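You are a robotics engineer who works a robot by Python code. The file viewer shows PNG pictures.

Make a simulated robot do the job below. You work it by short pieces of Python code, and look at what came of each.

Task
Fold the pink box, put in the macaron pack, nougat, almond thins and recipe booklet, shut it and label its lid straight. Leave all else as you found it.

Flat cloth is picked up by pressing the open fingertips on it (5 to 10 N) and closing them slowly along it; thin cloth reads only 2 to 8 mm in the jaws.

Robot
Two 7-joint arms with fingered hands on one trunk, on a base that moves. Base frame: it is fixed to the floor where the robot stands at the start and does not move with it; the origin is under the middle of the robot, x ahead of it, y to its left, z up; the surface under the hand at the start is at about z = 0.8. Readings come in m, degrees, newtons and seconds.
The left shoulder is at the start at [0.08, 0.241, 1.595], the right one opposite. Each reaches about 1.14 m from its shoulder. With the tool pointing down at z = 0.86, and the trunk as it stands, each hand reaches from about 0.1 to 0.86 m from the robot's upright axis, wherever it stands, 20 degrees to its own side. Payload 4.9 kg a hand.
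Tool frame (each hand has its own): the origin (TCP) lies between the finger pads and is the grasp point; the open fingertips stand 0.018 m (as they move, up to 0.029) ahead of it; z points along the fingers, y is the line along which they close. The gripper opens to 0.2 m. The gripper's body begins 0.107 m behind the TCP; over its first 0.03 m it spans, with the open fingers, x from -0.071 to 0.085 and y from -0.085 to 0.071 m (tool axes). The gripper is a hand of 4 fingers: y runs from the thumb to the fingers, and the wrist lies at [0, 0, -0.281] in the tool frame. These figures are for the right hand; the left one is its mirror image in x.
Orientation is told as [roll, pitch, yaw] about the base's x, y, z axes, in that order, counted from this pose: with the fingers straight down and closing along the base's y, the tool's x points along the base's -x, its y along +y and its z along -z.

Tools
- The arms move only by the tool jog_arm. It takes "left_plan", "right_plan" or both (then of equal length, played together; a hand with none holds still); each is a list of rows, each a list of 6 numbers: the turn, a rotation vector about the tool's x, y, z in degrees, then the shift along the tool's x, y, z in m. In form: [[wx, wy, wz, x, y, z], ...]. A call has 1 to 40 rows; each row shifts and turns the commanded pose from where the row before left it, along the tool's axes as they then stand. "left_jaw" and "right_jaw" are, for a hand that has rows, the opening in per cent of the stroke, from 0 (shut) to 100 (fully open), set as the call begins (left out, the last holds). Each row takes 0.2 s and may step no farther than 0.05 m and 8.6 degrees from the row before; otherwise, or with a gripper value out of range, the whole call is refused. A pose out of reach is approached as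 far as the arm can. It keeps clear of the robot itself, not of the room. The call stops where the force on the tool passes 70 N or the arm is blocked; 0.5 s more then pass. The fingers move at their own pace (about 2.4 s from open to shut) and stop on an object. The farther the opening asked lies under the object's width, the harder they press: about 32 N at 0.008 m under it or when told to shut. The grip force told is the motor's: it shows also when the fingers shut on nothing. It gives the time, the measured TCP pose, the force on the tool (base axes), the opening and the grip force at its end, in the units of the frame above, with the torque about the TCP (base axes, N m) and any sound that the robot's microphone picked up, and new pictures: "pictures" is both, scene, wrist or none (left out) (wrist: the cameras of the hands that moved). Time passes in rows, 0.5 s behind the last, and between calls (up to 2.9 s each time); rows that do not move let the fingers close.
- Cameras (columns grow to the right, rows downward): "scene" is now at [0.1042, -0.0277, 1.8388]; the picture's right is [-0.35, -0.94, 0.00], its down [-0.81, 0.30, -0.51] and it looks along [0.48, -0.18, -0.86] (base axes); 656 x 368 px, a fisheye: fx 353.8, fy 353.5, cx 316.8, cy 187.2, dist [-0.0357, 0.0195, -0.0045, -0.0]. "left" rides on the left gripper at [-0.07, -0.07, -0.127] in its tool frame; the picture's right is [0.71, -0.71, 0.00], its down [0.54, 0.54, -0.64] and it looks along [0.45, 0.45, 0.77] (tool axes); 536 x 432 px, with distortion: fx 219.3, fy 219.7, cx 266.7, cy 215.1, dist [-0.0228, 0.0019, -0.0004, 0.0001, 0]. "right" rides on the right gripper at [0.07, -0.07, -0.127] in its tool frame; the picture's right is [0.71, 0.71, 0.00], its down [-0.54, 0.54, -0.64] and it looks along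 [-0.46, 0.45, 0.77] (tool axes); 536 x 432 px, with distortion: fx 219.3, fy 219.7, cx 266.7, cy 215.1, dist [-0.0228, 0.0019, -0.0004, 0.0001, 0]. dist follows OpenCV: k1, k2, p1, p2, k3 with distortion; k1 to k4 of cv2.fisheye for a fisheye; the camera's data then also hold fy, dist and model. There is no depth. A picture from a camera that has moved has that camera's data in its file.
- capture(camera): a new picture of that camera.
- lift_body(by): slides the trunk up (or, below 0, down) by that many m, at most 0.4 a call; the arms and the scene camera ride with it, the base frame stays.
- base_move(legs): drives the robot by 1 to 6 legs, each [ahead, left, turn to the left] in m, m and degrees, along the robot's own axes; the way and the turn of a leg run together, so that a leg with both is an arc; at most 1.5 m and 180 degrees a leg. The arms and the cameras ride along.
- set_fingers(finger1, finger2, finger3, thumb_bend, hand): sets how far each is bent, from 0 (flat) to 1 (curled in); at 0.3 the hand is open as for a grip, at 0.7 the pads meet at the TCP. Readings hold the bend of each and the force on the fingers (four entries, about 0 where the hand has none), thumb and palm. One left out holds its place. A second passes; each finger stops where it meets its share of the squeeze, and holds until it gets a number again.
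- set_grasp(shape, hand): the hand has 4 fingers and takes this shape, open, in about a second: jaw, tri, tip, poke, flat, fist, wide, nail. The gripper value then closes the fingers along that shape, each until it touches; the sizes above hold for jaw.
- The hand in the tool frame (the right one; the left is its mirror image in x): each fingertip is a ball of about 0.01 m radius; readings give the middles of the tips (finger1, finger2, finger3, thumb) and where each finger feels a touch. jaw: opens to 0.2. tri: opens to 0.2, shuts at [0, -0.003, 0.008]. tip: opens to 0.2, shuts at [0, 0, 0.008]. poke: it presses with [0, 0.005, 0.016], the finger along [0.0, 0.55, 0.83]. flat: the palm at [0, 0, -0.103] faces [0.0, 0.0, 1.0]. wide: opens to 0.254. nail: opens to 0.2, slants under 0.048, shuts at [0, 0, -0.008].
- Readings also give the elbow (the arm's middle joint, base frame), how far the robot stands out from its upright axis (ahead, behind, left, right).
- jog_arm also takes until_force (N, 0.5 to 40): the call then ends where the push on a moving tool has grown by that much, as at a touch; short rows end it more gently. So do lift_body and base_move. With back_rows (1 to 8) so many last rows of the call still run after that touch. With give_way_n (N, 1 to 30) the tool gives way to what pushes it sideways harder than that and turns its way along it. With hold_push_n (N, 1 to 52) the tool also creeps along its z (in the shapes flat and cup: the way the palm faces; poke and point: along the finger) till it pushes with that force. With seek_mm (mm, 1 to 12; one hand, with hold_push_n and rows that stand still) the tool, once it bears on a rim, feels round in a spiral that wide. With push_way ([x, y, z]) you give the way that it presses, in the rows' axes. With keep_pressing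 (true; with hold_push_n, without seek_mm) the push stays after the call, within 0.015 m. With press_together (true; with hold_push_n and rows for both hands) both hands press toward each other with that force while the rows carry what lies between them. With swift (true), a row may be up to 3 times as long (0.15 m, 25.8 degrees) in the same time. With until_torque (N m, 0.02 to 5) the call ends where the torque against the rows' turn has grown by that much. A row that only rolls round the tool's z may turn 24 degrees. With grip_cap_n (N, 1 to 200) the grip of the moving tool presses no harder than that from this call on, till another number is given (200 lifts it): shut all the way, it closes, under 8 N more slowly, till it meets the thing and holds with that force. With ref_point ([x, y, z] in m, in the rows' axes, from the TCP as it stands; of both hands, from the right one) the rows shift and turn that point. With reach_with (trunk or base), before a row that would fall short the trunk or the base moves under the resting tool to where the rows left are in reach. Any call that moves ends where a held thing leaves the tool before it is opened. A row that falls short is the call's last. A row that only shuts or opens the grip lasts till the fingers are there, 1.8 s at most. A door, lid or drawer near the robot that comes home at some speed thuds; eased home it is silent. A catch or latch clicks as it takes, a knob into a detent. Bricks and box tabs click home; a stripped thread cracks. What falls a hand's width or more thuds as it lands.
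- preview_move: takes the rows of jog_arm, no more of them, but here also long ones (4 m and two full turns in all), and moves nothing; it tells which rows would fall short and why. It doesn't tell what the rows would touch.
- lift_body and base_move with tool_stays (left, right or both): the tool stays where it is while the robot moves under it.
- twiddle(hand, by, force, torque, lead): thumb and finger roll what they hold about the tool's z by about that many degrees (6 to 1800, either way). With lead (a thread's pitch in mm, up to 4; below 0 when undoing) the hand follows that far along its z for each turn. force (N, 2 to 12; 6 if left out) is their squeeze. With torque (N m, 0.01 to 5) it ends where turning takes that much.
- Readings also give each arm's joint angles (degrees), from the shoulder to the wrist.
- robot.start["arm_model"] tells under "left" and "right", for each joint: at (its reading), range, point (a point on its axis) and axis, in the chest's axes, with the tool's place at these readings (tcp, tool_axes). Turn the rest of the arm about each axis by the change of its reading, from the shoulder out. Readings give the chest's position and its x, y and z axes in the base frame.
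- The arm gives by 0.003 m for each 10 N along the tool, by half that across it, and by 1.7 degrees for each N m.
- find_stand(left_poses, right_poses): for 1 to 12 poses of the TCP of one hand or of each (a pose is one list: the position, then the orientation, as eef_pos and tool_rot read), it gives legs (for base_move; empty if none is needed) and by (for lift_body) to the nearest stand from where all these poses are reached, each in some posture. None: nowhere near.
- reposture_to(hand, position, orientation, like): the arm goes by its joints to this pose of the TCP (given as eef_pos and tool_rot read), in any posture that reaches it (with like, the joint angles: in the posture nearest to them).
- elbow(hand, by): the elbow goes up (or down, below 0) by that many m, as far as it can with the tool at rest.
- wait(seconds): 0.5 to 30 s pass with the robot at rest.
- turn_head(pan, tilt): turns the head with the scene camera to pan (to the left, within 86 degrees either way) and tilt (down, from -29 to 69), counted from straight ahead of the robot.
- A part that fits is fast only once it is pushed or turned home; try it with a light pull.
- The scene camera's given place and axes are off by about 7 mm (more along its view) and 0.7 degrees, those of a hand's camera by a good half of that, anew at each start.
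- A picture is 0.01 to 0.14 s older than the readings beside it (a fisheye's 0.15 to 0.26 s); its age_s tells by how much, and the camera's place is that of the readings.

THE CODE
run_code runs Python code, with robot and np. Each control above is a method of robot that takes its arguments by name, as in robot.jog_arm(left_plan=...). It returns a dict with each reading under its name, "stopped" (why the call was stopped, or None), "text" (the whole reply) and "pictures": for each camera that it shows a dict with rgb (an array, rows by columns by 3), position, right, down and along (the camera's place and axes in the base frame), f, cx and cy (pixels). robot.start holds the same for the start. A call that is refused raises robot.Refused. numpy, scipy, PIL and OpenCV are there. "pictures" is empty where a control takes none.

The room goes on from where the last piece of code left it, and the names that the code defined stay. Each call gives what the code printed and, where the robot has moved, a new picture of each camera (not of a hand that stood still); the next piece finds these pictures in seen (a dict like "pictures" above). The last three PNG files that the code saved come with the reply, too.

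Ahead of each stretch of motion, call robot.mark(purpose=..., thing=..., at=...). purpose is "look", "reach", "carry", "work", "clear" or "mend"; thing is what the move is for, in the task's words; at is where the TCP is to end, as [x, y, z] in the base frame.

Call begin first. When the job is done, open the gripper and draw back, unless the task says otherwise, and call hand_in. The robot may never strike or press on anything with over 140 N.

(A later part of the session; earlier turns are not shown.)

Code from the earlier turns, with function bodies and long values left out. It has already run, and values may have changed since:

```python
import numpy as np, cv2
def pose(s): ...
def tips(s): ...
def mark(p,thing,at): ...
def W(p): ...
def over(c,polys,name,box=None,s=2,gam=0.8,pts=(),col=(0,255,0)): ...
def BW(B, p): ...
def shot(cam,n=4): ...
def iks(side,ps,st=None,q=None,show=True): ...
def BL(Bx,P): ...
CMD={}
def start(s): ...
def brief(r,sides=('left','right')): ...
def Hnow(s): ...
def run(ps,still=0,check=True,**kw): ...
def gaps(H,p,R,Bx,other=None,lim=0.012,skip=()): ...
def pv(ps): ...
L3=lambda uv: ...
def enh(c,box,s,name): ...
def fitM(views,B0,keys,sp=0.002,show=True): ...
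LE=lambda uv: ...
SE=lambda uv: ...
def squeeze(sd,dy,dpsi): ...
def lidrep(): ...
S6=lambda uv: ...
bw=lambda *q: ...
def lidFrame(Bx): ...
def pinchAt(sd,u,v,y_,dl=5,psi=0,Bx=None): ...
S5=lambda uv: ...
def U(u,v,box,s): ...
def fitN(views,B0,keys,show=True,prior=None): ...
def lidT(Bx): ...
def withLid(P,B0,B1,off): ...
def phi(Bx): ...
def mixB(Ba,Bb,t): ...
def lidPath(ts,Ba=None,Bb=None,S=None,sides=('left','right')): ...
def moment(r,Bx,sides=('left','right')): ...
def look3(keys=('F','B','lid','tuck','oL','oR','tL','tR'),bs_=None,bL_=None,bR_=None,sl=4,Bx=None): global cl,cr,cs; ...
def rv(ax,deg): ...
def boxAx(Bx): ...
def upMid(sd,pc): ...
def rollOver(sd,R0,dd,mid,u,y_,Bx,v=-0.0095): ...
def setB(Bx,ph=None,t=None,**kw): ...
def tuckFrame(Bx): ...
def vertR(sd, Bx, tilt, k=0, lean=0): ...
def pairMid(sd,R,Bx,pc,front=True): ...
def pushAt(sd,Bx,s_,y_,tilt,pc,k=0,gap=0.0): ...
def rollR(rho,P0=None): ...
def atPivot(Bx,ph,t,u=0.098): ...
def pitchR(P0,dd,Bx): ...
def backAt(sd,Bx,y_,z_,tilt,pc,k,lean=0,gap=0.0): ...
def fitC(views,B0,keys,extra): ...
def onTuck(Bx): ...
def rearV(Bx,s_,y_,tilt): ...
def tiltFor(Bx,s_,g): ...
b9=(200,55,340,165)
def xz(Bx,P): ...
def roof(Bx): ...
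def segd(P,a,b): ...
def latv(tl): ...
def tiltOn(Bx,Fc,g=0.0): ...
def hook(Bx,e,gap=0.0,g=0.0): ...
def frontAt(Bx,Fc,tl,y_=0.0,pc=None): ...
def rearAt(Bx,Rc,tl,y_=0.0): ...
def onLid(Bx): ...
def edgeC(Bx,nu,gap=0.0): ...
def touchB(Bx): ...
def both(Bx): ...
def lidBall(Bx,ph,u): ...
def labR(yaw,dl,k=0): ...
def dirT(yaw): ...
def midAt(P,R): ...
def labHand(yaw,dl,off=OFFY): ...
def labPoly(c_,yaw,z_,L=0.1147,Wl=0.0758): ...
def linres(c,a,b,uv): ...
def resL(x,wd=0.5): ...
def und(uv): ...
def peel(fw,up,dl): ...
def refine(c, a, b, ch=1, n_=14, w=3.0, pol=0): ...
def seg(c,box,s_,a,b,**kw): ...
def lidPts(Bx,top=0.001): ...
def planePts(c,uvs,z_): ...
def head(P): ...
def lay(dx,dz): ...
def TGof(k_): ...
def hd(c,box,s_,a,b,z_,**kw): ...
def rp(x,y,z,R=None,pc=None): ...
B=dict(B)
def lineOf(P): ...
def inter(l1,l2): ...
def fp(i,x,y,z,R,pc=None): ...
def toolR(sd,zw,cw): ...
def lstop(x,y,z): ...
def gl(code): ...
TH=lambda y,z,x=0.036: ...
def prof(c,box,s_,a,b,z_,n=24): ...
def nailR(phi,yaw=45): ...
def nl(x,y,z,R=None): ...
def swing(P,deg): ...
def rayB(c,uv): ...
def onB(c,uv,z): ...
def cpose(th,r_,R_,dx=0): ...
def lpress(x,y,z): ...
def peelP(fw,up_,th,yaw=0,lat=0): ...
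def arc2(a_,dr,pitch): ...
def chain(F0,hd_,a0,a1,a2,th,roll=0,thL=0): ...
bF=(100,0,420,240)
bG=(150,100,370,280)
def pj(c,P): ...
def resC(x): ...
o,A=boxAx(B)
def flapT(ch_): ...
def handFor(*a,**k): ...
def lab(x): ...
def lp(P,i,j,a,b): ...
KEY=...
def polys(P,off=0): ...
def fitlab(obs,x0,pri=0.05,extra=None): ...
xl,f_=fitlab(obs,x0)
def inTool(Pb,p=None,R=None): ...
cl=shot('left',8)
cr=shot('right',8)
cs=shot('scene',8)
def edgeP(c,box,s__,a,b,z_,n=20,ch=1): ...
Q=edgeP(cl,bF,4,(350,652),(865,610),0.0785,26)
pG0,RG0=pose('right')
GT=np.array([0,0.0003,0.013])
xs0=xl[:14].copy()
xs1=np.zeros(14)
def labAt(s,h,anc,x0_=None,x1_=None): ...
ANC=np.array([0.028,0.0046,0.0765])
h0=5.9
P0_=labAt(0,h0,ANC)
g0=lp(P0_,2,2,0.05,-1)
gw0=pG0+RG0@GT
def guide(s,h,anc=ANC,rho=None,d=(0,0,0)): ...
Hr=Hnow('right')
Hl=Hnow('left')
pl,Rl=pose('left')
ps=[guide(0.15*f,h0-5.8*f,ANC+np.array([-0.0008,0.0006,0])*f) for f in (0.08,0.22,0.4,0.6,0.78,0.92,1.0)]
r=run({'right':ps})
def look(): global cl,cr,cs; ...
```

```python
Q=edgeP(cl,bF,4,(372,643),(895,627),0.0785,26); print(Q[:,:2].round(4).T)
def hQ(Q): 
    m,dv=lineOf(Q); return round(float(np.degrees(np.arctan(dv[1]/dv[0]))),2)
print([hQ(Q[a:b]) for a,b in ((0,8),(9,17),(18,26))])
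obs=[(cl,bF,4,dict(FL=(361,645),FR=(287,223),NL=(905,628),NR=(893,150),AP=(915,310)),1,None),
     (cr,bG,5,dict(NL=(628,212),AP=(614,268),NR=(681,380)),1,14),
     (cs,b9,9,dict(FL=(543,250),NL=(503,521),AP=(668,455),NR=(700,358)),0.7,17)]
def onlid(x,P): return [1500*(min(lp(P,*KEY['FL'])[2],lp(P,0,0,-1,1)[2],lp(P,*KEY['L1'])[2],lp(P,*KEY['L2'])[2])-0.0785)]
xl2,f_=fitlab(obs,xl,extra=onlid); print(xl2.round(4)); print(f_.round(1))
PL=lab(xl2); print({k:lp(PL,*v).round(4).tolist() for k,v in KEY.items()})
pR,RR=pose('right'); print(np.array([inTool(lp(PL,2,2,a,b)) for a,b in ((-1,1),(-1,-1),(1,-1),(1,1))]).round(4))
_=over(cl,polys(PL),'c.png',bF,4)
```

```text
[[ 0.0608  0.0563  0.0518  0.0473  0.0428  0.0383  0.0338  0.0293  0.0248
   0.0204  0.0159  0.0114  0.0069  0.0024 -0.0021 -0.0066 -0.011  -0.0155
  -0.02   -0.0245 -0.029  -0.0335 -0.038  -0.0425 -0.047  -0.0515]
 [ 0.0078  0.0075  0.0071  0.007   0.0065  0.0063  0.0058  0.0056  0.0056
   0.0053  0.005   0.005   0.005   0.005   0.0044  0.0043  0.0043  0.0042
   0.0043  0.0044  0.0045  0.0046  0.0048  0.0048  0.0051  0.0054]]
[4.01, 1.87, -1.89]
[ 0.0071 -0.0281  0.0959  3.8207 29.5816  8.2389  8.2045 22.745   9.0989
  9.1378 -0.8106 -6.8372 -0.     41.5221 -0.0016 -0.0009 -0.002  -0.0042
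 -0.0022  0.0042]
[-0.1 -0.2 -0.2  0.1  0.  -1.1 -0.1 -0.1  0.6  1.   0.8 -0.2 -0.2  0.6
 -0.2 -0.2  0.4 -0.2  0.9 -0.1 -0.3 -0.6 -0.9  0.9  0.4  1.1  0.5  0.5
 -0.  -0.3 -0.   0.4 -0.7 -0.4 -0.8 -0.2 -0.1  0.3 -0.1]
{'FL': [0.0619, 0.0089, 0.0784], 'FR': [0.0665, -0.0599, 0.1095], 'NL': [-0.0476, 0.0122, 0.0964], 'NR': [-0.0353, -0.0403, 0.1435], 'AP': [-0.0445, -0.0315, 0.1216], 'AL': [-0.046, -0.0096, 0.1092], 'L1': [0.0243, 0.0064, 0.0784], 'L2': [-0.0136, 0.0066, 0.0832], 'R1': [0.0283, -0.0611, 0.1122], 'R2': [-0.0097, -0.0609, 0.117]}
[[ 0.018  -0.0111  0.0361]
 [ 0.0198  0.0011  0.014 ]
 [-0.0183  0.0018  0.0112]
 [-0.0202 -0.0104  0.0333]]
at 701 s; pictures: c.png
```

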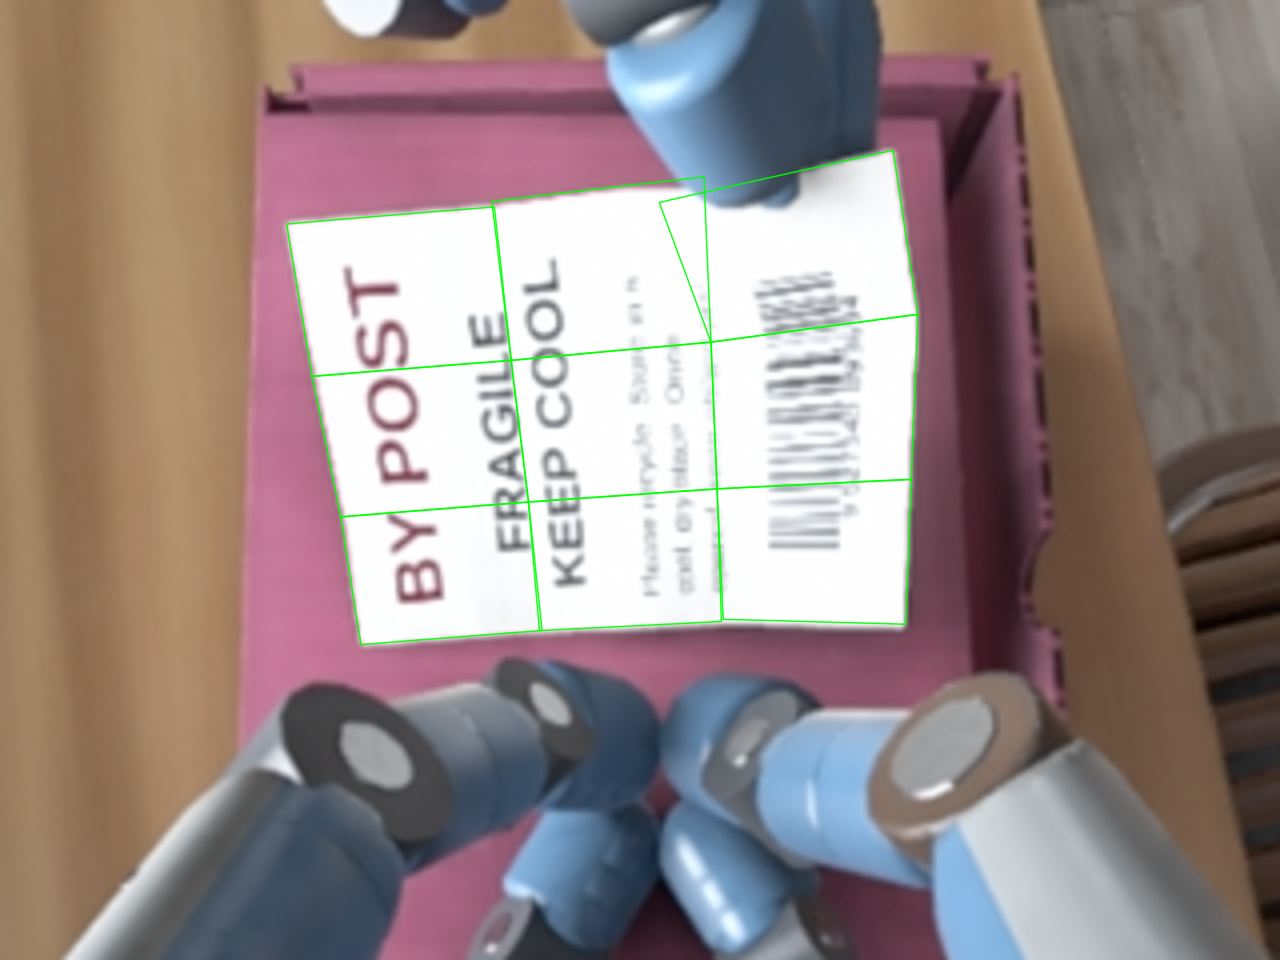

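```python
def attach(xl_):
    global xA,PA,pA,RA_
    xA=xl_[:14].copy(); PA=lab(xA); pA,RA_=start('right')
def stateTo(h,roll,pitch,th,L1xy,far=None,near=None,zl=0.0785):
    x=xA.copy(); x[:3]=0; x[3:6]=h,roll,pitch; x[13]=th
    if far is not None: x[6]=far
    if near is not None: x[7]=near
    P=lab(x); zmin=min(lp(P,0,0,1,1)[2],lp(P,0,0,-1,1)[2],lp(P,1,0,1,1)[2],lp(P,1,0,-1,1)[2])
    x[:2]=np.array(L1xy)-lp(P,*KEY['L1'])[:2]; x[2]=zl-zmin; return x
def handAt(x,rho,d=(0,0,0)):
    P=lab(x); Rf=A@P[2,2][1]; R_=rv(Rf[:,0],-rho)@Rf@(A@PA[2,2][1]).T@RA_
    return (pA+RA_@GT+A@(lp(P,2,2,0.05,-1)-lp(PA,2,2,0.05,-1)+np.array(d))-R_@GT,R_)
CMD.clear(); attach(xl2)
xT=stateTo(0.3,18.5,6,46.5,(0.0265,0.0105),far=6,near=21); print(xT.round(4))
fs=(0.05,0.15,0.28,0.42,0.56,0.7,0.83,0.94,1.0)
ps=[handAt(xA*(1-f)+xT*f,5*f) for f in fs]
for p_ in (handAt(xA,0),ps[-1]): print(BL(B,(p_[0]+p_[1]@GT)[None]).round(4),(A.T@p_[1][:,2]).round(2),(A.T@p_[1][:,0]).round(2),gaps(Hr,*p_,B,(Hl,pl,Rl),0.02))
mark('mend','label',ps[-1][0])
r=run({'right':ps})
look()
```

```text
[ 0.0073 -0.0259  0.0885  0.3    18.5     6.      6.     21.      9.0989
  9.1378 -0.8106 -6.8372 -0.     46.5   ]
[[-0.0186 -0.0446  0.1336]] [-0.23  0.76 -0.61] [-0.85  0.15  0.51] {}
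[[-0.0203 -0.0464  0.1224]] [-0.24  0.78 -0.58] [-0.87  0.09  0.49] {}
  err right [ 0.6 -0.7  0.3] 0.4
t 703.4 stopped: None
  right [ 0.14   -0.1695  0.134 ] F(table) [ 0.2 -0.7  1. ] w 0.0456 ff [0.0, 0.1, 0.0, 0.0, 0.0, 0.0] q [51, 72, -111, 97, 126, -44, -42]
    left_touch : [None, [0.0065, 0.0219, 0.0149], None, None]
at 704 s; pictures: scene, right, a.png, b.png, c.png
```

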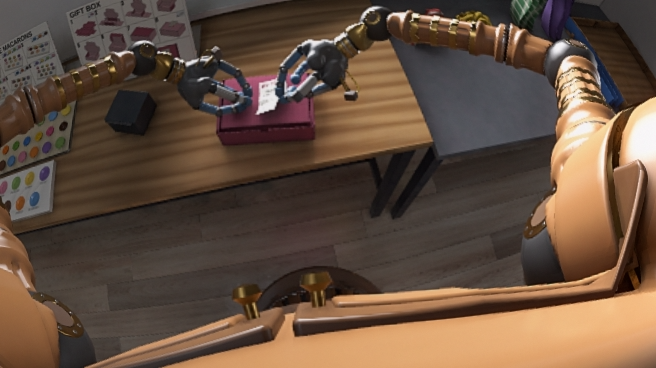

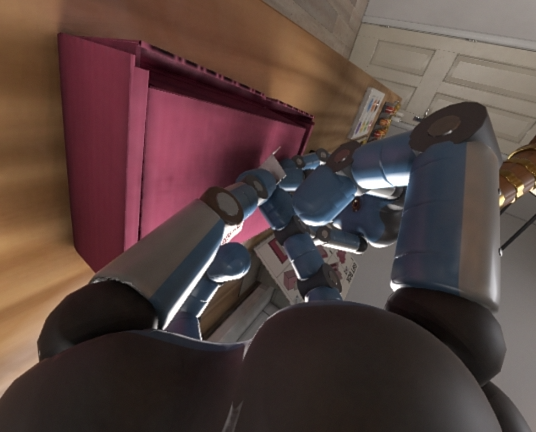

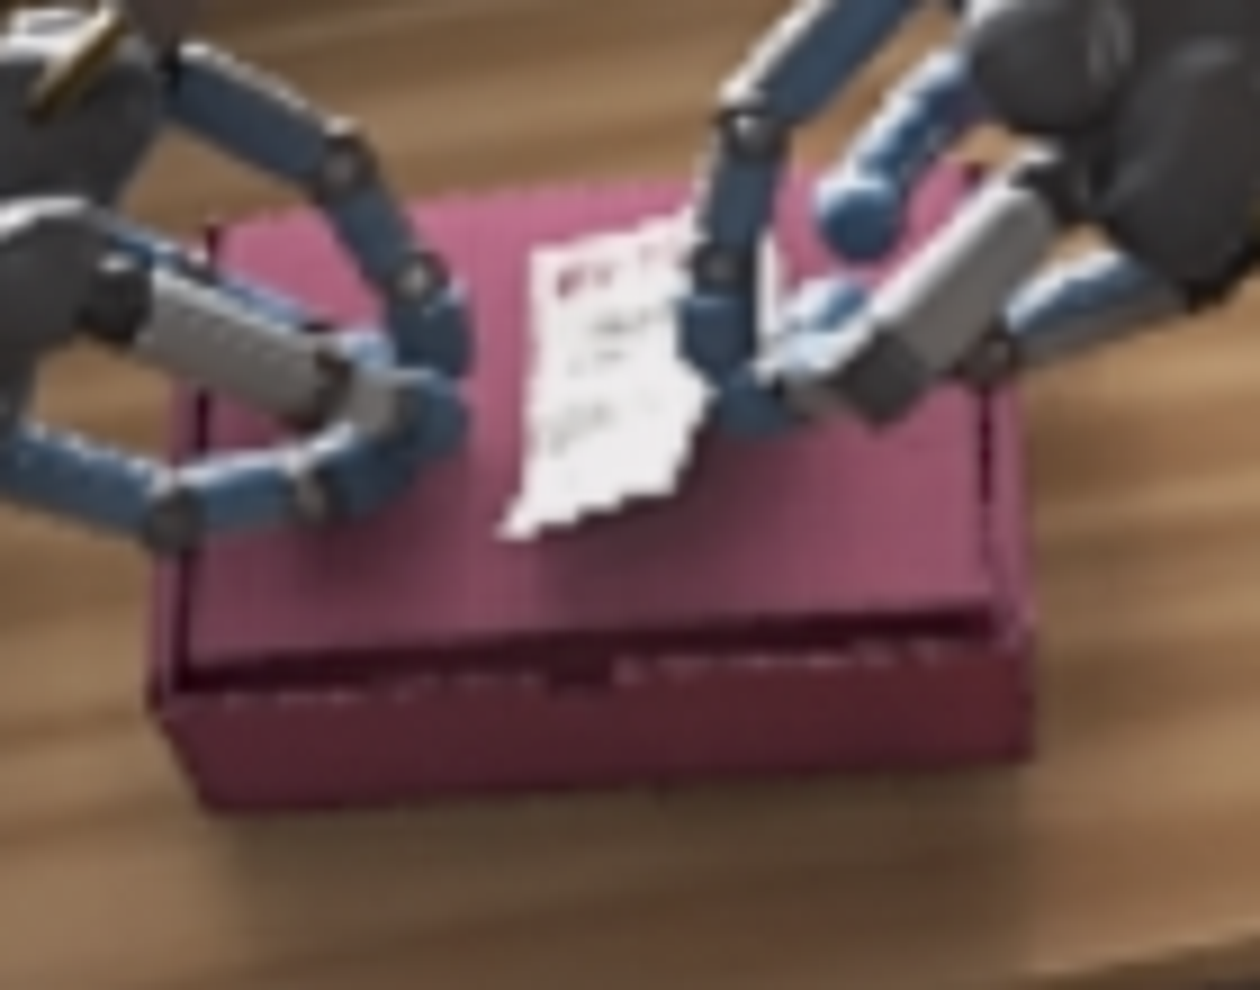

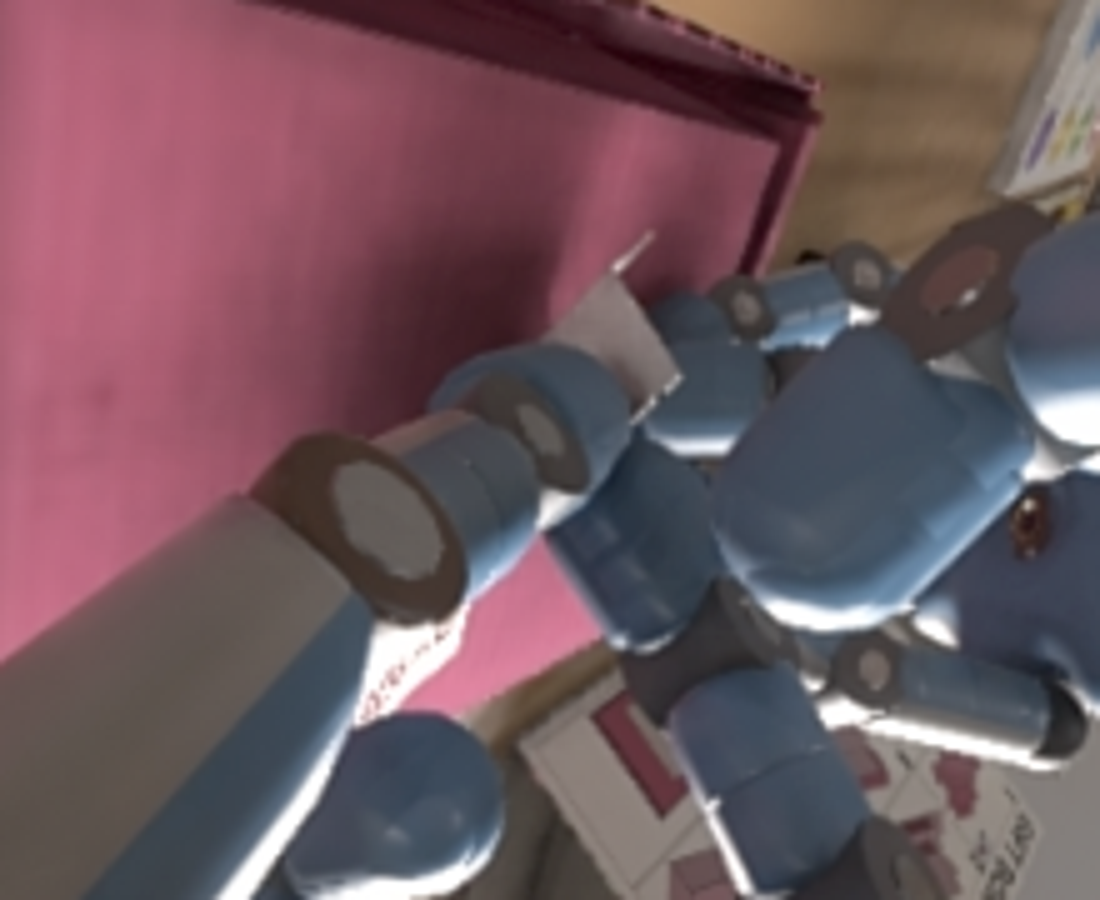

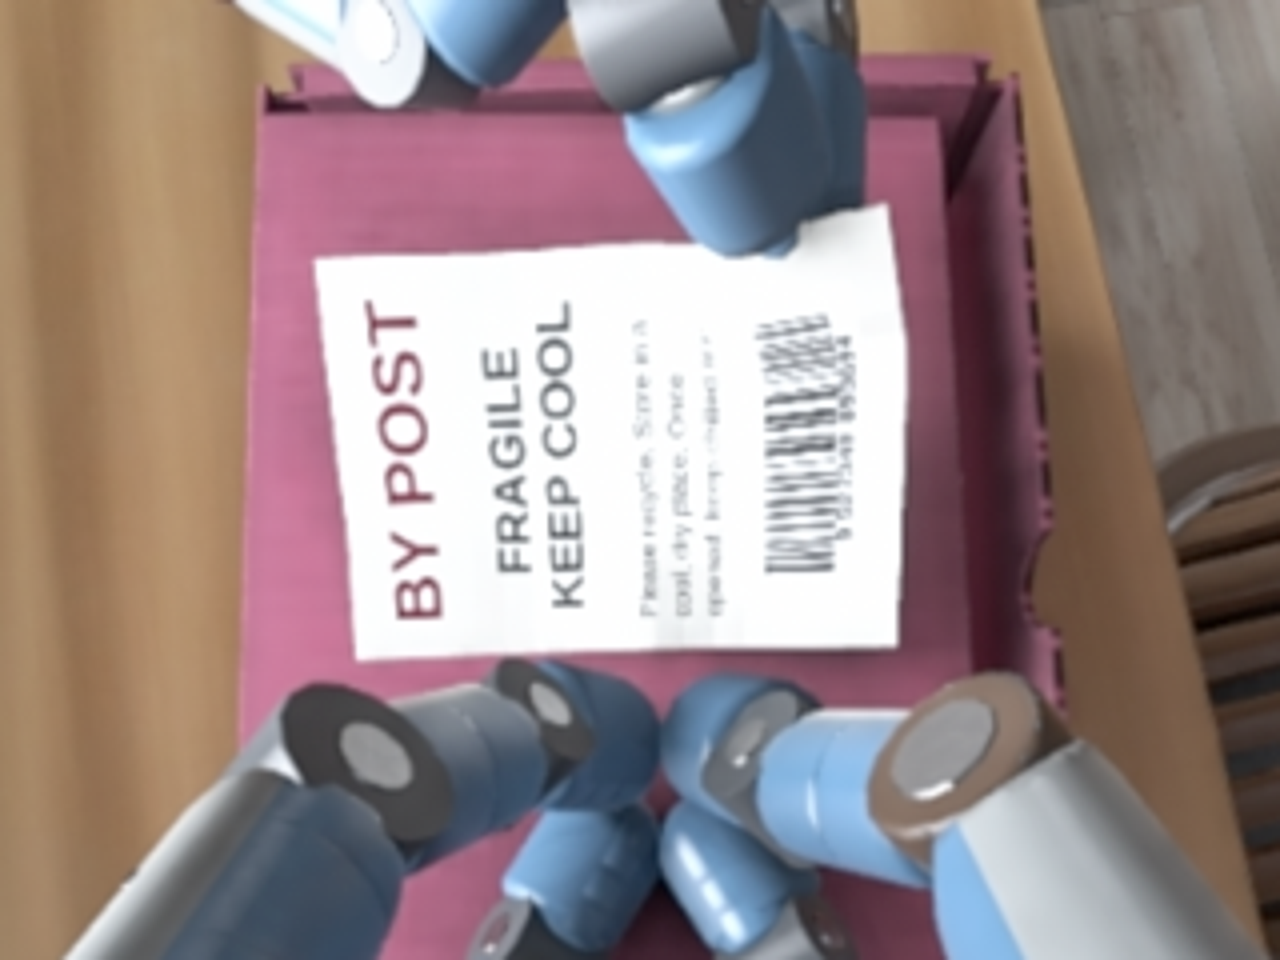

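```python
Q=edgeP(cl,bF,4,(367,659),(888,647),0.0785,26); print(Q[:,:2].round(4).T)
print([hQ(Q[a:b]) for a,b in ((0,8),(9,17),(18,26))])
obs=[(cl,bF,4,dict(FL=(356,660),FR=(314,259),NL=(897,647),NR=(886,203),AP=(907,350)),1,None),
     (cr,bG,5,dict(NL=(655,230),AP=(613,272),NR=(682,378)),1,14),
     (cs,b9,9,dict(FL=(530,252),NL=(497,539),AP=(672,488),NR=(708,392)),0.7,17)]
xl3,f_=fitlab(obs,xl2,extra=onlid); print(xl3.round(4)); print(f_.round(1))
PL=lab(xl3); print({k:lp(PL,*v).round(4).tolist() for k,v in KEY.items()})
pR,RR=pose('right'); print(np.array([inTool(lp(PL,2,2,a,b)) for a,b in ((-1,1),(-1,-1),(1,-1),(1,1))]).round(4))
_=over(cl,polys(PL),'c.png',bF,4)
print(r['text'])
```

```text
[[ 0.0616  0.0571  0.0526  0.0481  0.0437  0.0392  0.0347  0.0303  0.0258
   0.0213  0.0169  0.0124  0.008   0.0035 -0.0009 -0.0054 -0.0098 -0.0143
  -0.0187 -0.0232 -0.0277 -0.0321 -0.0366 -0.041  -0.0455 -0.05  ]
 [ 0.0113  0.0107  0.0107  0.0107  0.0107  0.0101  0.0101  0.0102  0.0101
   0.0101  0.0096  0.0095  0.0096  0.0096  0.0095  0.0095  0.0093  0.0093
   0.0093  0.0094  0.0094  0.0097  0.0097  0.0093  0.0093  0.0092]]
[1.9, 0.97, 0.28]
[ 0.007  -0.0255  0.0887  1.3606 19.3907  2.6934  2.6934 23.5116  6.4867
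 10.1948 -4.1598 -1.4375  0.     48.9329 -0.001  -0.0014 -0.0027 -0.0051
 -0.0013  0.0029]
[-1.  -0.2 -0.3  0.2  1.  -1.1  0.1  0.1  0.1  0.7  0.3  0.4  0.4 -0.
 -0.3 -0.1  0.3 -0.3  0.8 -0.3 -0.2 -0.6 -0.8  1.1  0.1  1.2  0.3  0.5
 -0.2 -0.1  0.   0.5 -0.4 -0.6 -1.1 -0.3 -0.1  0.2 -0.7]
{'FL': [0.0635, 0.0121, 0.0781], 'FR': [0.0652, -0.0604, 0.0999], 'NL': [-0.0482, 0.0142, 0.0914], 'NR': [-0.0376, -0.0426, 0.1313], 'AP': [-0.0462, -0.0328, 0.1097], 'AL': [-0.0468, -0.009, 0.1013], 'L1': [0.0254, 0.0115, 0.0797], 'L2': [-0.0128, 0.0112, 0.0813], 'R1': [0.027, -0.0611, 0.1005], 'R2': [-0.0112, -0.0614, 0.1022]}
[[ 0.0182 -0.0108  0.038 ]
 [ 0.0203  0.001   0.0158]
 [-0.0178  0.0024  0.013 ]
 [-0.0199 -0.0094  0.0352]]
t: 703.4
left_eef_pos: [0.5726, -0.097, 0.902]
left_tool_rot: [-35.7, -29.9, -56.4]
left_force: [0.2, -0.3, 2.5]
left_torque: [-0.02, -0.02, -0.01]
left_grip_width: 0.0079
left_finger_force: 0.0
left_shape: jaw
left_bend: [0.68, 0.68, 0.69, 0.68]
left_finger forces: [0.0, 2.7, 0.0, 0.0, 0.0, 0.0]
left_fingertips: [[-0.0148, -0.0002, 0.008], [-0.0001, 0.0146, 0.0074], [0.0143, -0.0005, 0.0088], [0.0, -0.0146, 0.0088]]
left_touch: [-, [0.0065, 0.0219, 0.0149], -, -]
left_joint angles: [44.7, 80.8, -117.8, 90.7, 131.5, -42.2, 52.7]
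left_elbow: [0.4396, 0.3917, 1.3001]
right_eef_pos: [0.5174, -0.1946, 0.934]
right_tool_rot: [48.5, 29.0, -27.1]
right_force: [0.1, -0.7, 1.0]
right_torque: [0.0, -0.01, -0.01]
right_grip_width: 0.0456
right_finger_force: 0.0
right_shape: fingers
right_bend: [0.75, 0.72, 0.75, 0.8]
right_finger forces: [0.0, 0.1, 0.0, 0.0, 0.0, 0.0]
right_fingertips: [[0.0341, 0.0003, -0.0381], [-0.001, 0.0044, 0.0044], [-0.0348, -0.0005, -0.0381], [0.0005, -0.0062, 0.0119]]
right_joint angles: [51.1, 72.3, -111.1, 96.8, 125.8, -43.8, -42.2]
right_elbow: [0.1757, -0.6431, 1.2414]
right joints allow a turn about the tool's z of: [240.0, -140.0]
trunk travel left (down, up): [-0.409, 0.431]
robot x, y, heading: [-0.0794, -0.0326, -11.9]
stands out: [0.744, 0.3, 0.611, 0.623]
chest position: [-0.0734, -0.0349, 1.3904]
chest axes: [[0.9785, -0.2063, -0.0047], [0.2063, 0.9785, 0.0001], [0.0046, -0.0011, 1.0]]
head pan, tilt: [-11.9, 68.8]
at 704 s; pictures: c.png
```

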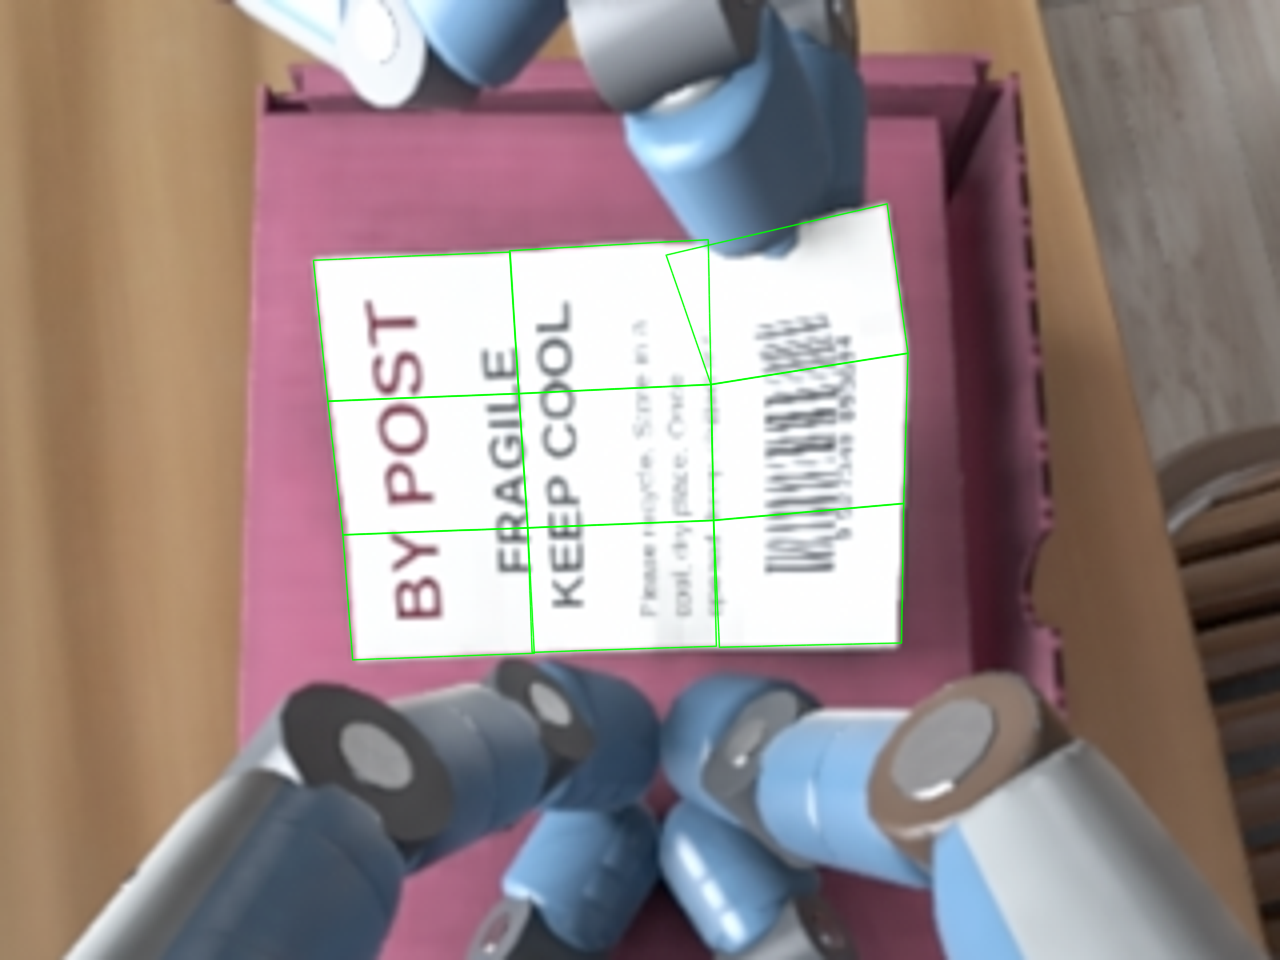

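```python
CMD.clear(); attach(xl3)
L1_=lp(PA,*KEY['L1'])[:2]
def rigid(dy,dz,dh,dx=0):
    c=BW(B,[0.007,-0.025,0.08]).ravel(); Q=rv([0,0,1],dh)
    return (c+Q@(pA-c)+A@np.array([dx,dy,dz]),Q@RA_)
fs=(0.03,0.12,0.26,0.42,0.58,0.74,0.88,0.97,1.0)
ps=[rigid(0.0205*f,0.003*np.sin(np.pi*min(f*1.1,0.85))**0.7,-0.6*f) for f in fs]
pl,Rl=pose('left'); Hl=Hnow('left'); print(gaps(Hr,*ps[-1],B,(Hl,pl,Rl),0.06), BL(B,tips('left')).round(4))
mark('mend','label',ps[-1][0])
r=run({'right':ps},until_force=2.5)
look()
```

```text
{'B:f3': 31, 'lid:f2': 43, 'lid:f3': 31, 'lid:th': 32, 'tuck:th': 56, 'eFR:th': 52, 'eBR:f3': 41, 'oR:f3': 40, 'oR:th': 53, 'tR:f3': 36, 'tR:th': 52, 'iR:f3': 36, 'iR:th': 52, 'wR:f3': 34, 'wR:th': 52, 'hand:f2': 54, 'hand:th': 51} [[ 0.0101  0.0404  0.0998]
 [ 0.0101  0.0555  0.0855]
 [-0.0107  0.0543  0.0849]
 [-0.0106  0.0401  0.0992]]
  err right [-0.8  1.  -0.2] 0.2
t 705.8 stopped: None
  right [ 0.1423 -0.148   0.1355] F(table) [-0.4  0.6 -0.3] w 0.0456 ff [0.0, 0.1, 0.1, 0.0, 0.0, 0.0] q [49, 73, -111, 97, 126, -42, -40]
    left_touch : [None, [0.0062, 0.0216, 0.014], None, None]
at 706 s; pictures: scene, right, a.png, b.png, c.png
```

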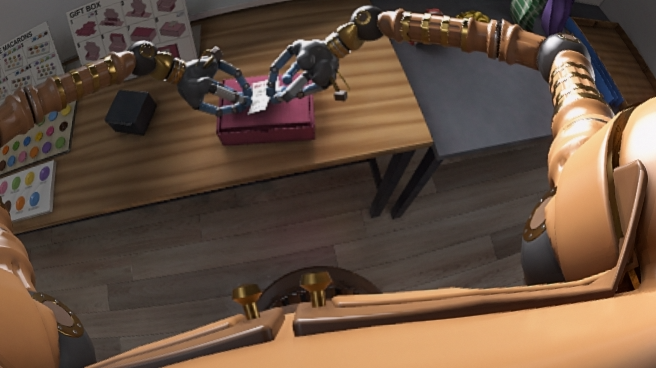

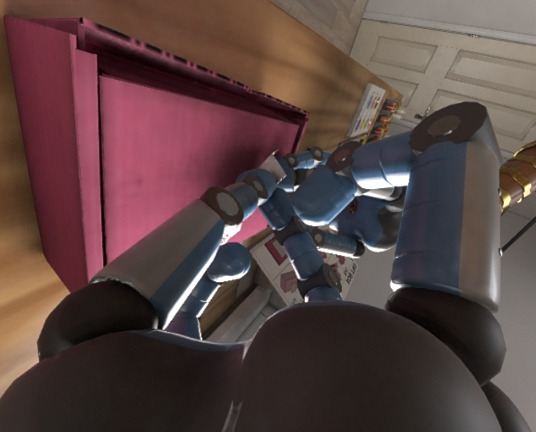

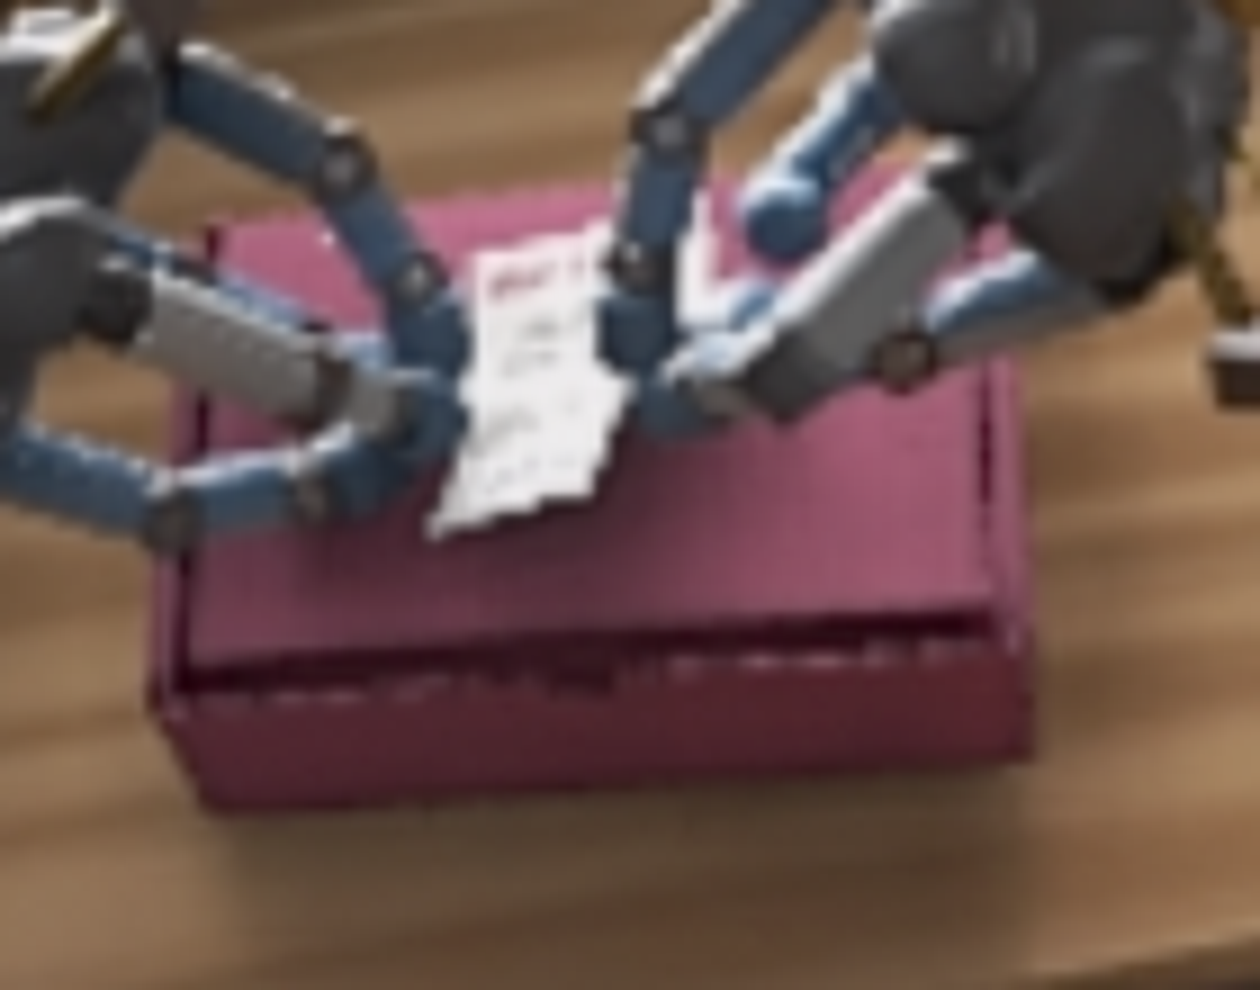

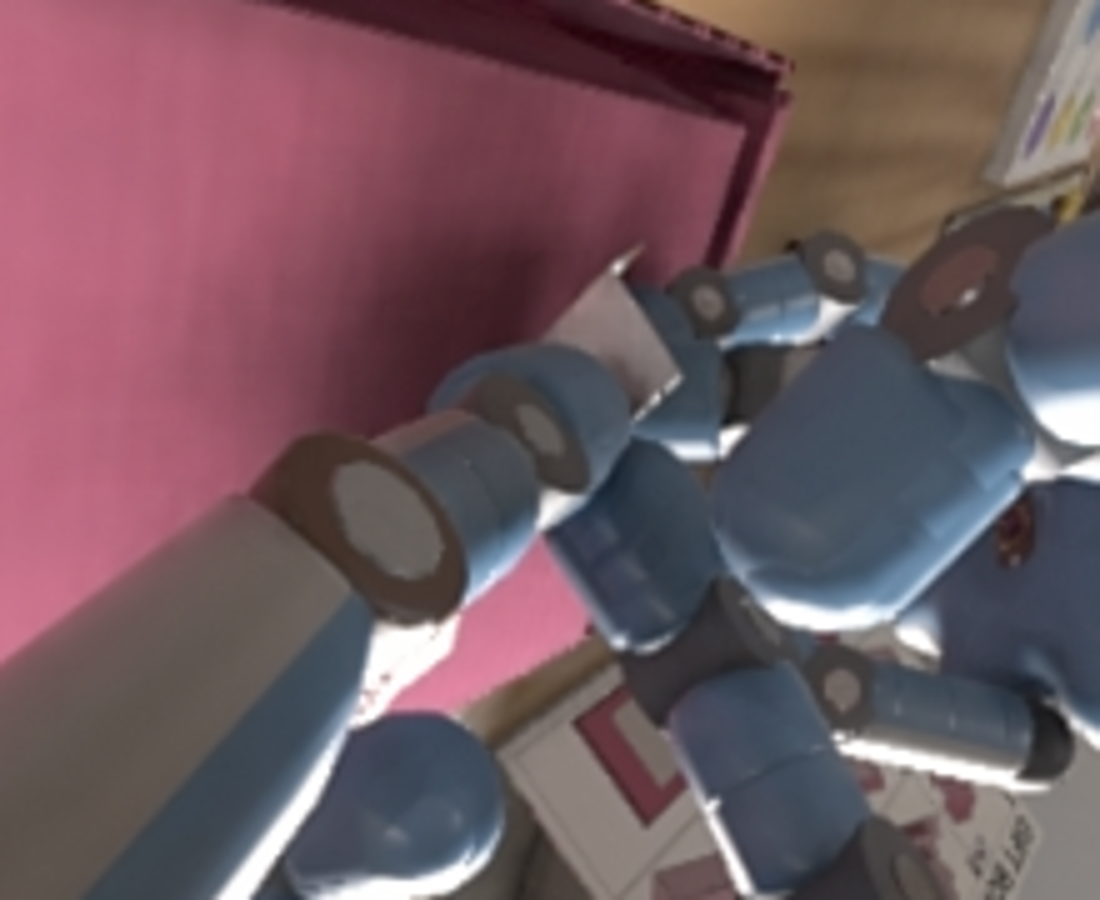

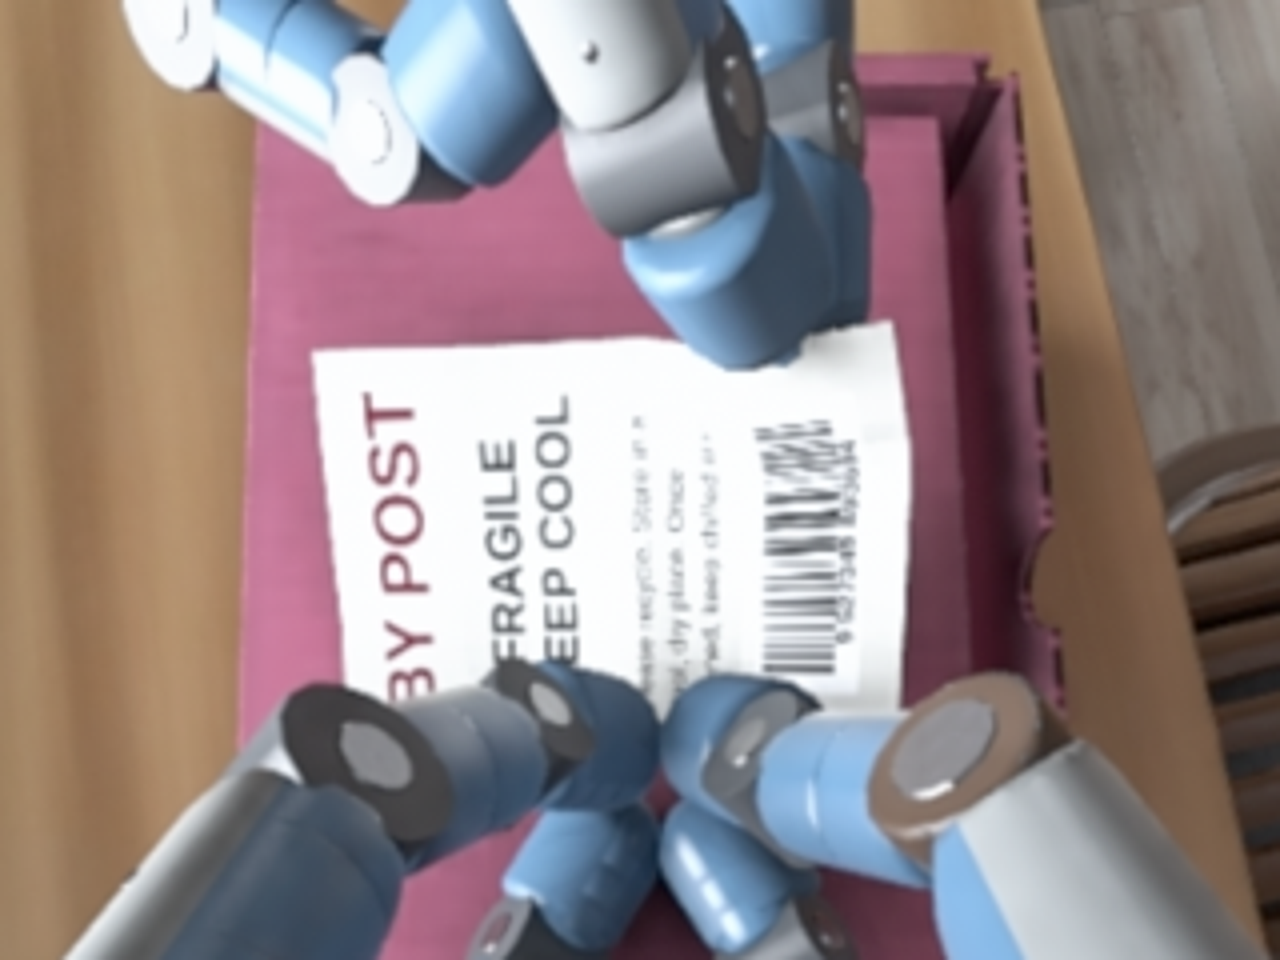

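```python
for z_ in (0.098,0.103):
    Q=edgeP(cl,bF,4,(322,351),(640,338),z_,18); print(z_,hQ(Q[:10]),hQ(Q[10:]),Q[[0,9,-1],:2].round(4).tolist())
uvF=refine(cl,U(314,362,bF,4),U(344,672,bF,4),ch=1,n_=10)
uvR=refine(cl,U(322,351,bF,4),U(500,345,bF,4),ch=1,n_=6)
uvN=refine(cl,U(910,480,bF,4),U(900,700,bF,4),ch=1,n_=8)
def dseg(uv,pts):
    pts=np.array(pts); best=None
    for a,b in zip(pts[:-1],pts[1:]):
        t=np.clip((uv-a)@(b-a)/((b-a)@(b-a)),-0.1,1.1); e=uv-(a+t*(b-a)); n_=np.array([-(b-a)[1],(b-a)[0]])/np.linalg.norm(b-a)
        if best is None or np.linalg.norm(e)<best[0]: best=(np.linalg.norm(e),e@n_)
    return best[1]
def edgeRes(P):
    far=[pj(cl,lp(P,0,j,1,b)) for j,b in ((0,1),(1,1),(1,-1),(2,-1))]; near=[pj(cl,lp(P,2,j,-1,b)) for j,b in ((0,1),(1,1),(1,-1),(2,-1))]; rt=[pj(cl,lp(P,0,2,a,-1)) for a in (1,-1)]
    return [dseg(u,far) for u in uvF]+[dseg(u,rt) for u in uvR]+[dseg(u,near) for u in uvN]
obs=[(cl,bF,4,dict(FR=(312,351),NR=(890,321),AP=(911,450)),1,None),
     (cr,bG,5,dict(NL=(643,245),AP=(612,272),NR=(682,378)),1,14),
     (cs,b9,9,dict(FL=(474,257),NL=(428,538),AP=(592,492),NR=(630,388)),0.7,17)]
def farflat(x,P): return [1500*(lp(P,0,0,1,1)[2]-0.0785),1500*(lp(P,0,0,-1,1)[2]-0.0785)]+edgeRes(P)
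x0=xl3.copy(); x0[1]+=0.021
xl4,f_=fitlab(obs,x0,extra=farflat); print(xl4.round(4)); print(f_.round(1))
PL=lab(xl4); print({k:lp(PL,*v).round(4).tolist() for k,v in KEY.items()})
print('lid far',hd(cl,bF,4,(257,140),(241,700),0.0775,ch=2),'lid front',hd(cl,bF,4,(942,140),(969,660),0.075,ch=0))
_=over(cl,polys(PL),'c.png',bF,4)
```

```text
0.098 0.3 2.69 [[0.0663, -0.0454], [0.0328, -0.0456], [0.0032, -0.0468]]
0.103 0.3 2.69 [[0.0642, -0.0418], [0.0317, -0.042], [0.0031, -0.0432]]
[  0.0084  -0.0076   0.088    1.4446  23.3607   3.876    4.3145  22.4141
  15.4905  -0.       4.0968 -11.8694   0.      48.3118  -0.0014   0.0003
  -0.0018  -0.0041  -0.0005   0.0016]
[ 0.3  0.   0.5 -0.1  0.   0.7  1.1 -1.1 -0.6  0.5 -0.2  0.6 -0.  -0.5
  0.7 -0.3  0.3 -0.8 -1.   1.5  0.2  1.1  0.8 -0.   0.2 -0.6  0.   0.5
 -0.5  0.1 -0.7 -0.2 -0.   0.1  0.2 -0.2 -0.3  0.1  0.1  0.5  0.3 -0.
 -0.1 -0.1 -0.2 -0.1 -0.2 -0.1 -0.1  0.3  0.2  0.5 -0.   0.2  0.1 -0.
  0.2 -0.1  0.2  0. ]
{'FL': [0.0647, 0.03, 0.0786], 'FR': [0.0667, -0.0429, 0.0971], 'NL': [-0.0452, 0.0336, 0.0912], 'NR': [-0.0362, -0.0218, 0.1319], 'AP': [-0.0448, -0.0133, 0.1097], 'AL': [-0.0454, 0.0098, 0.0997], 'L1': [0.0266, 0.0271, 0.0718], 'L2': [-0.0115, 0.0272, 0.0741], 'R1': [0.0284, -0.0424, 0.1018], 'R2': [-0.0098, -0.0424, 0.1042]}
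lid far ((np.float64(-8.79), 0.13), array([ 0.2486, -0.1746,  0.0775])) lid front ((np.float64(-8.55), 0.15), array([ 0.0922, -0.1528,  0.075 ]))
at 706 s; pictures: c.png
```

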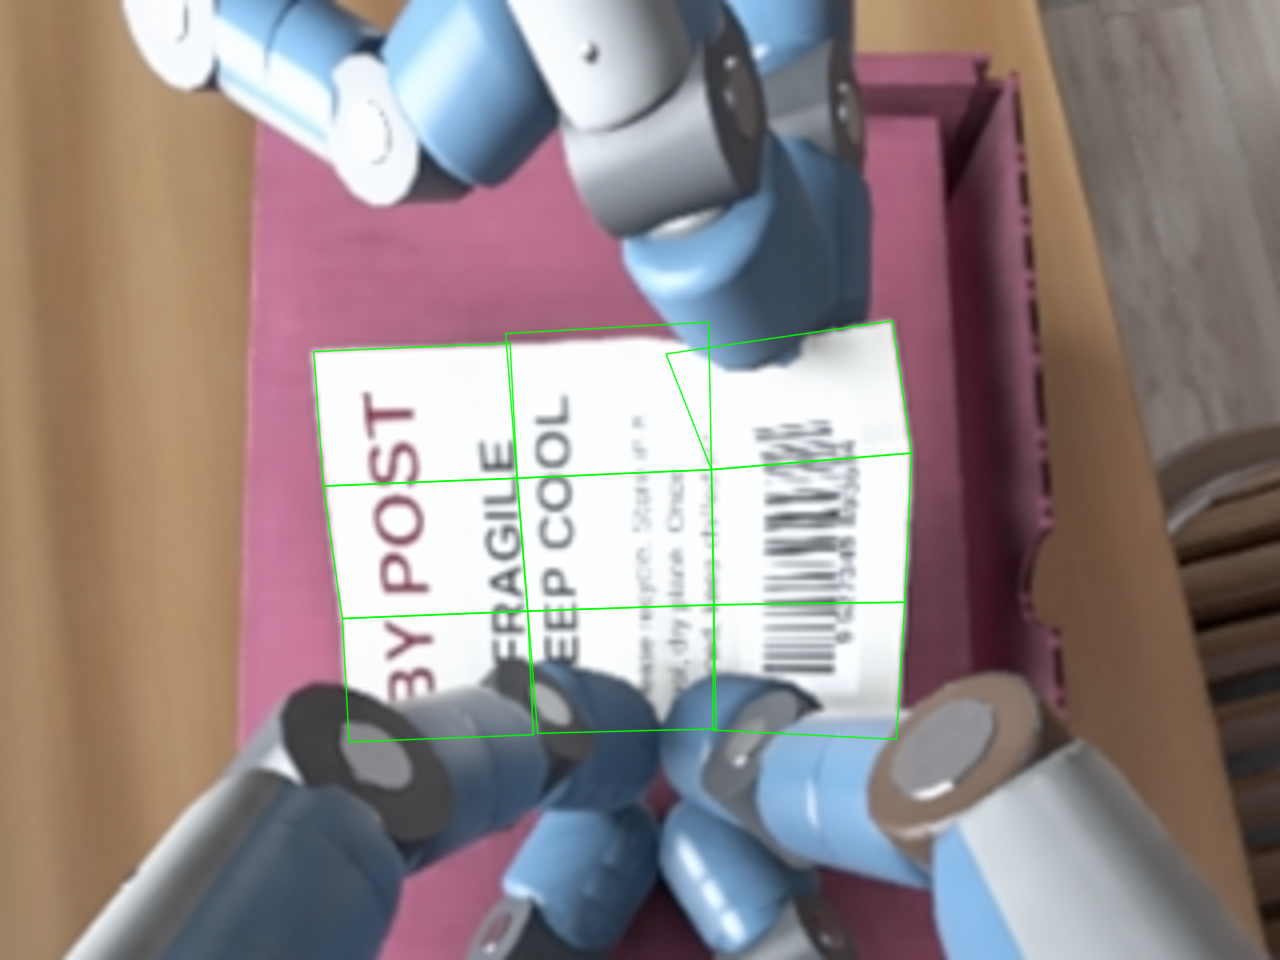

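```python
CMD.clear()
x4=xl4.copy(); x4[3]=1.0; x4[9]=x4[8]; x4[12]=x4[11]; attach(x4)
xF=np.zeros(14); xF[:6]=0.0075,-0.0055,0.0775,0.5,0,0; xF[13]=68
def toward(f): return xA*(1-f)+xF*f
for f in (0,0.3,0.6,0.8,1):
    p_=handAt(toward(f),0); P=lab(toward(f))
    print(f,BL(B,(p_[0]+p_[1]@GT)[None]).round(4),(A.T@p_[1][:,2]).round(2),(A.T@p_[1][:,0]).round(2),gaps(Hr,*p_,B,(Hl,pl,Rl),0.02),lp(P,*KEY['FL']).round(4),lp(P,*KEY['NL']).round(4))
psAll=[handAt(toward(f),0) for f in np.arange(0.1,1.01,0.1)]
print(pv({'right':psAll})); _=iks('right',psAll)
ps=[handAt(toward(f),0) for f in (0.03,0.1,0.19,0.28,0.37,0.46,0.54,0.6)]
mark('mend','label',psAll[-1][0])
r=run({'right':ps},until_force=2.5)
look()
```

```text
0 [[-0.0208 -0.0254  0.1242]] [-0.24  0.78 -0.58] [-0.87  0.1   0.49] {} [0.065  0.0296 0.0786] [-0.0449  0.0341  0.0912]
0.3 [[-0.0239 -0.0271  0.118 ]] [-0.23  0.78 -0.58] [-0.92  0.02  0.39] {} [0.0649 0.0309 0.0782] [-0.0474  0.0325  0.0878]
0.6 [[-0.0273 -0.0282  0.1112]] [-0.2   0.78 -0.59] [-0.96 -0.04  0.26] {'lid:th': 18} [0.0647 0.032  0.0779] [-0.0492  0.0317  0.0836]
0.8 [[-0.0297 -0.0286  0.1064]] [-0.16  0.79 -0.6 ] [-0.98 -0.06  0.18] {'lid:th': 14} [0.0646 0.0325 0.0777] [-0.0499  0.0316  0.0806]
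1 [[-0.0321 -0.0286  0.1013]] [-0.11  0.79 -0.6 ] [-0.99 -0.07  0.09] {'lid:th': 8} [0.0645 0.0329 0.0775] [-0.0502  0.0319  0.0775]
every row is in reach
right ik [  53.   70. -114.  103.  112.  -33.  -57.] err 0.0002
  err right [ 1.6 -0.2  0.5] 0.4
t 707.9 stopped: None
  right [ 0.1365 -0.1498  0.1232] F(table) [-0.4  0.4  1. ] w 0.0456 ff [0.0, 0.0, 0.0, 0.0, 0.0, 0.0] q [51, 70, -111, 99, 119, -40, -52]
    left_touch : [None, [0.0057, 0.0206, 0.0143], None, None]
at 708 s; pictures: scene, right, a.png, b.png, c.png
```

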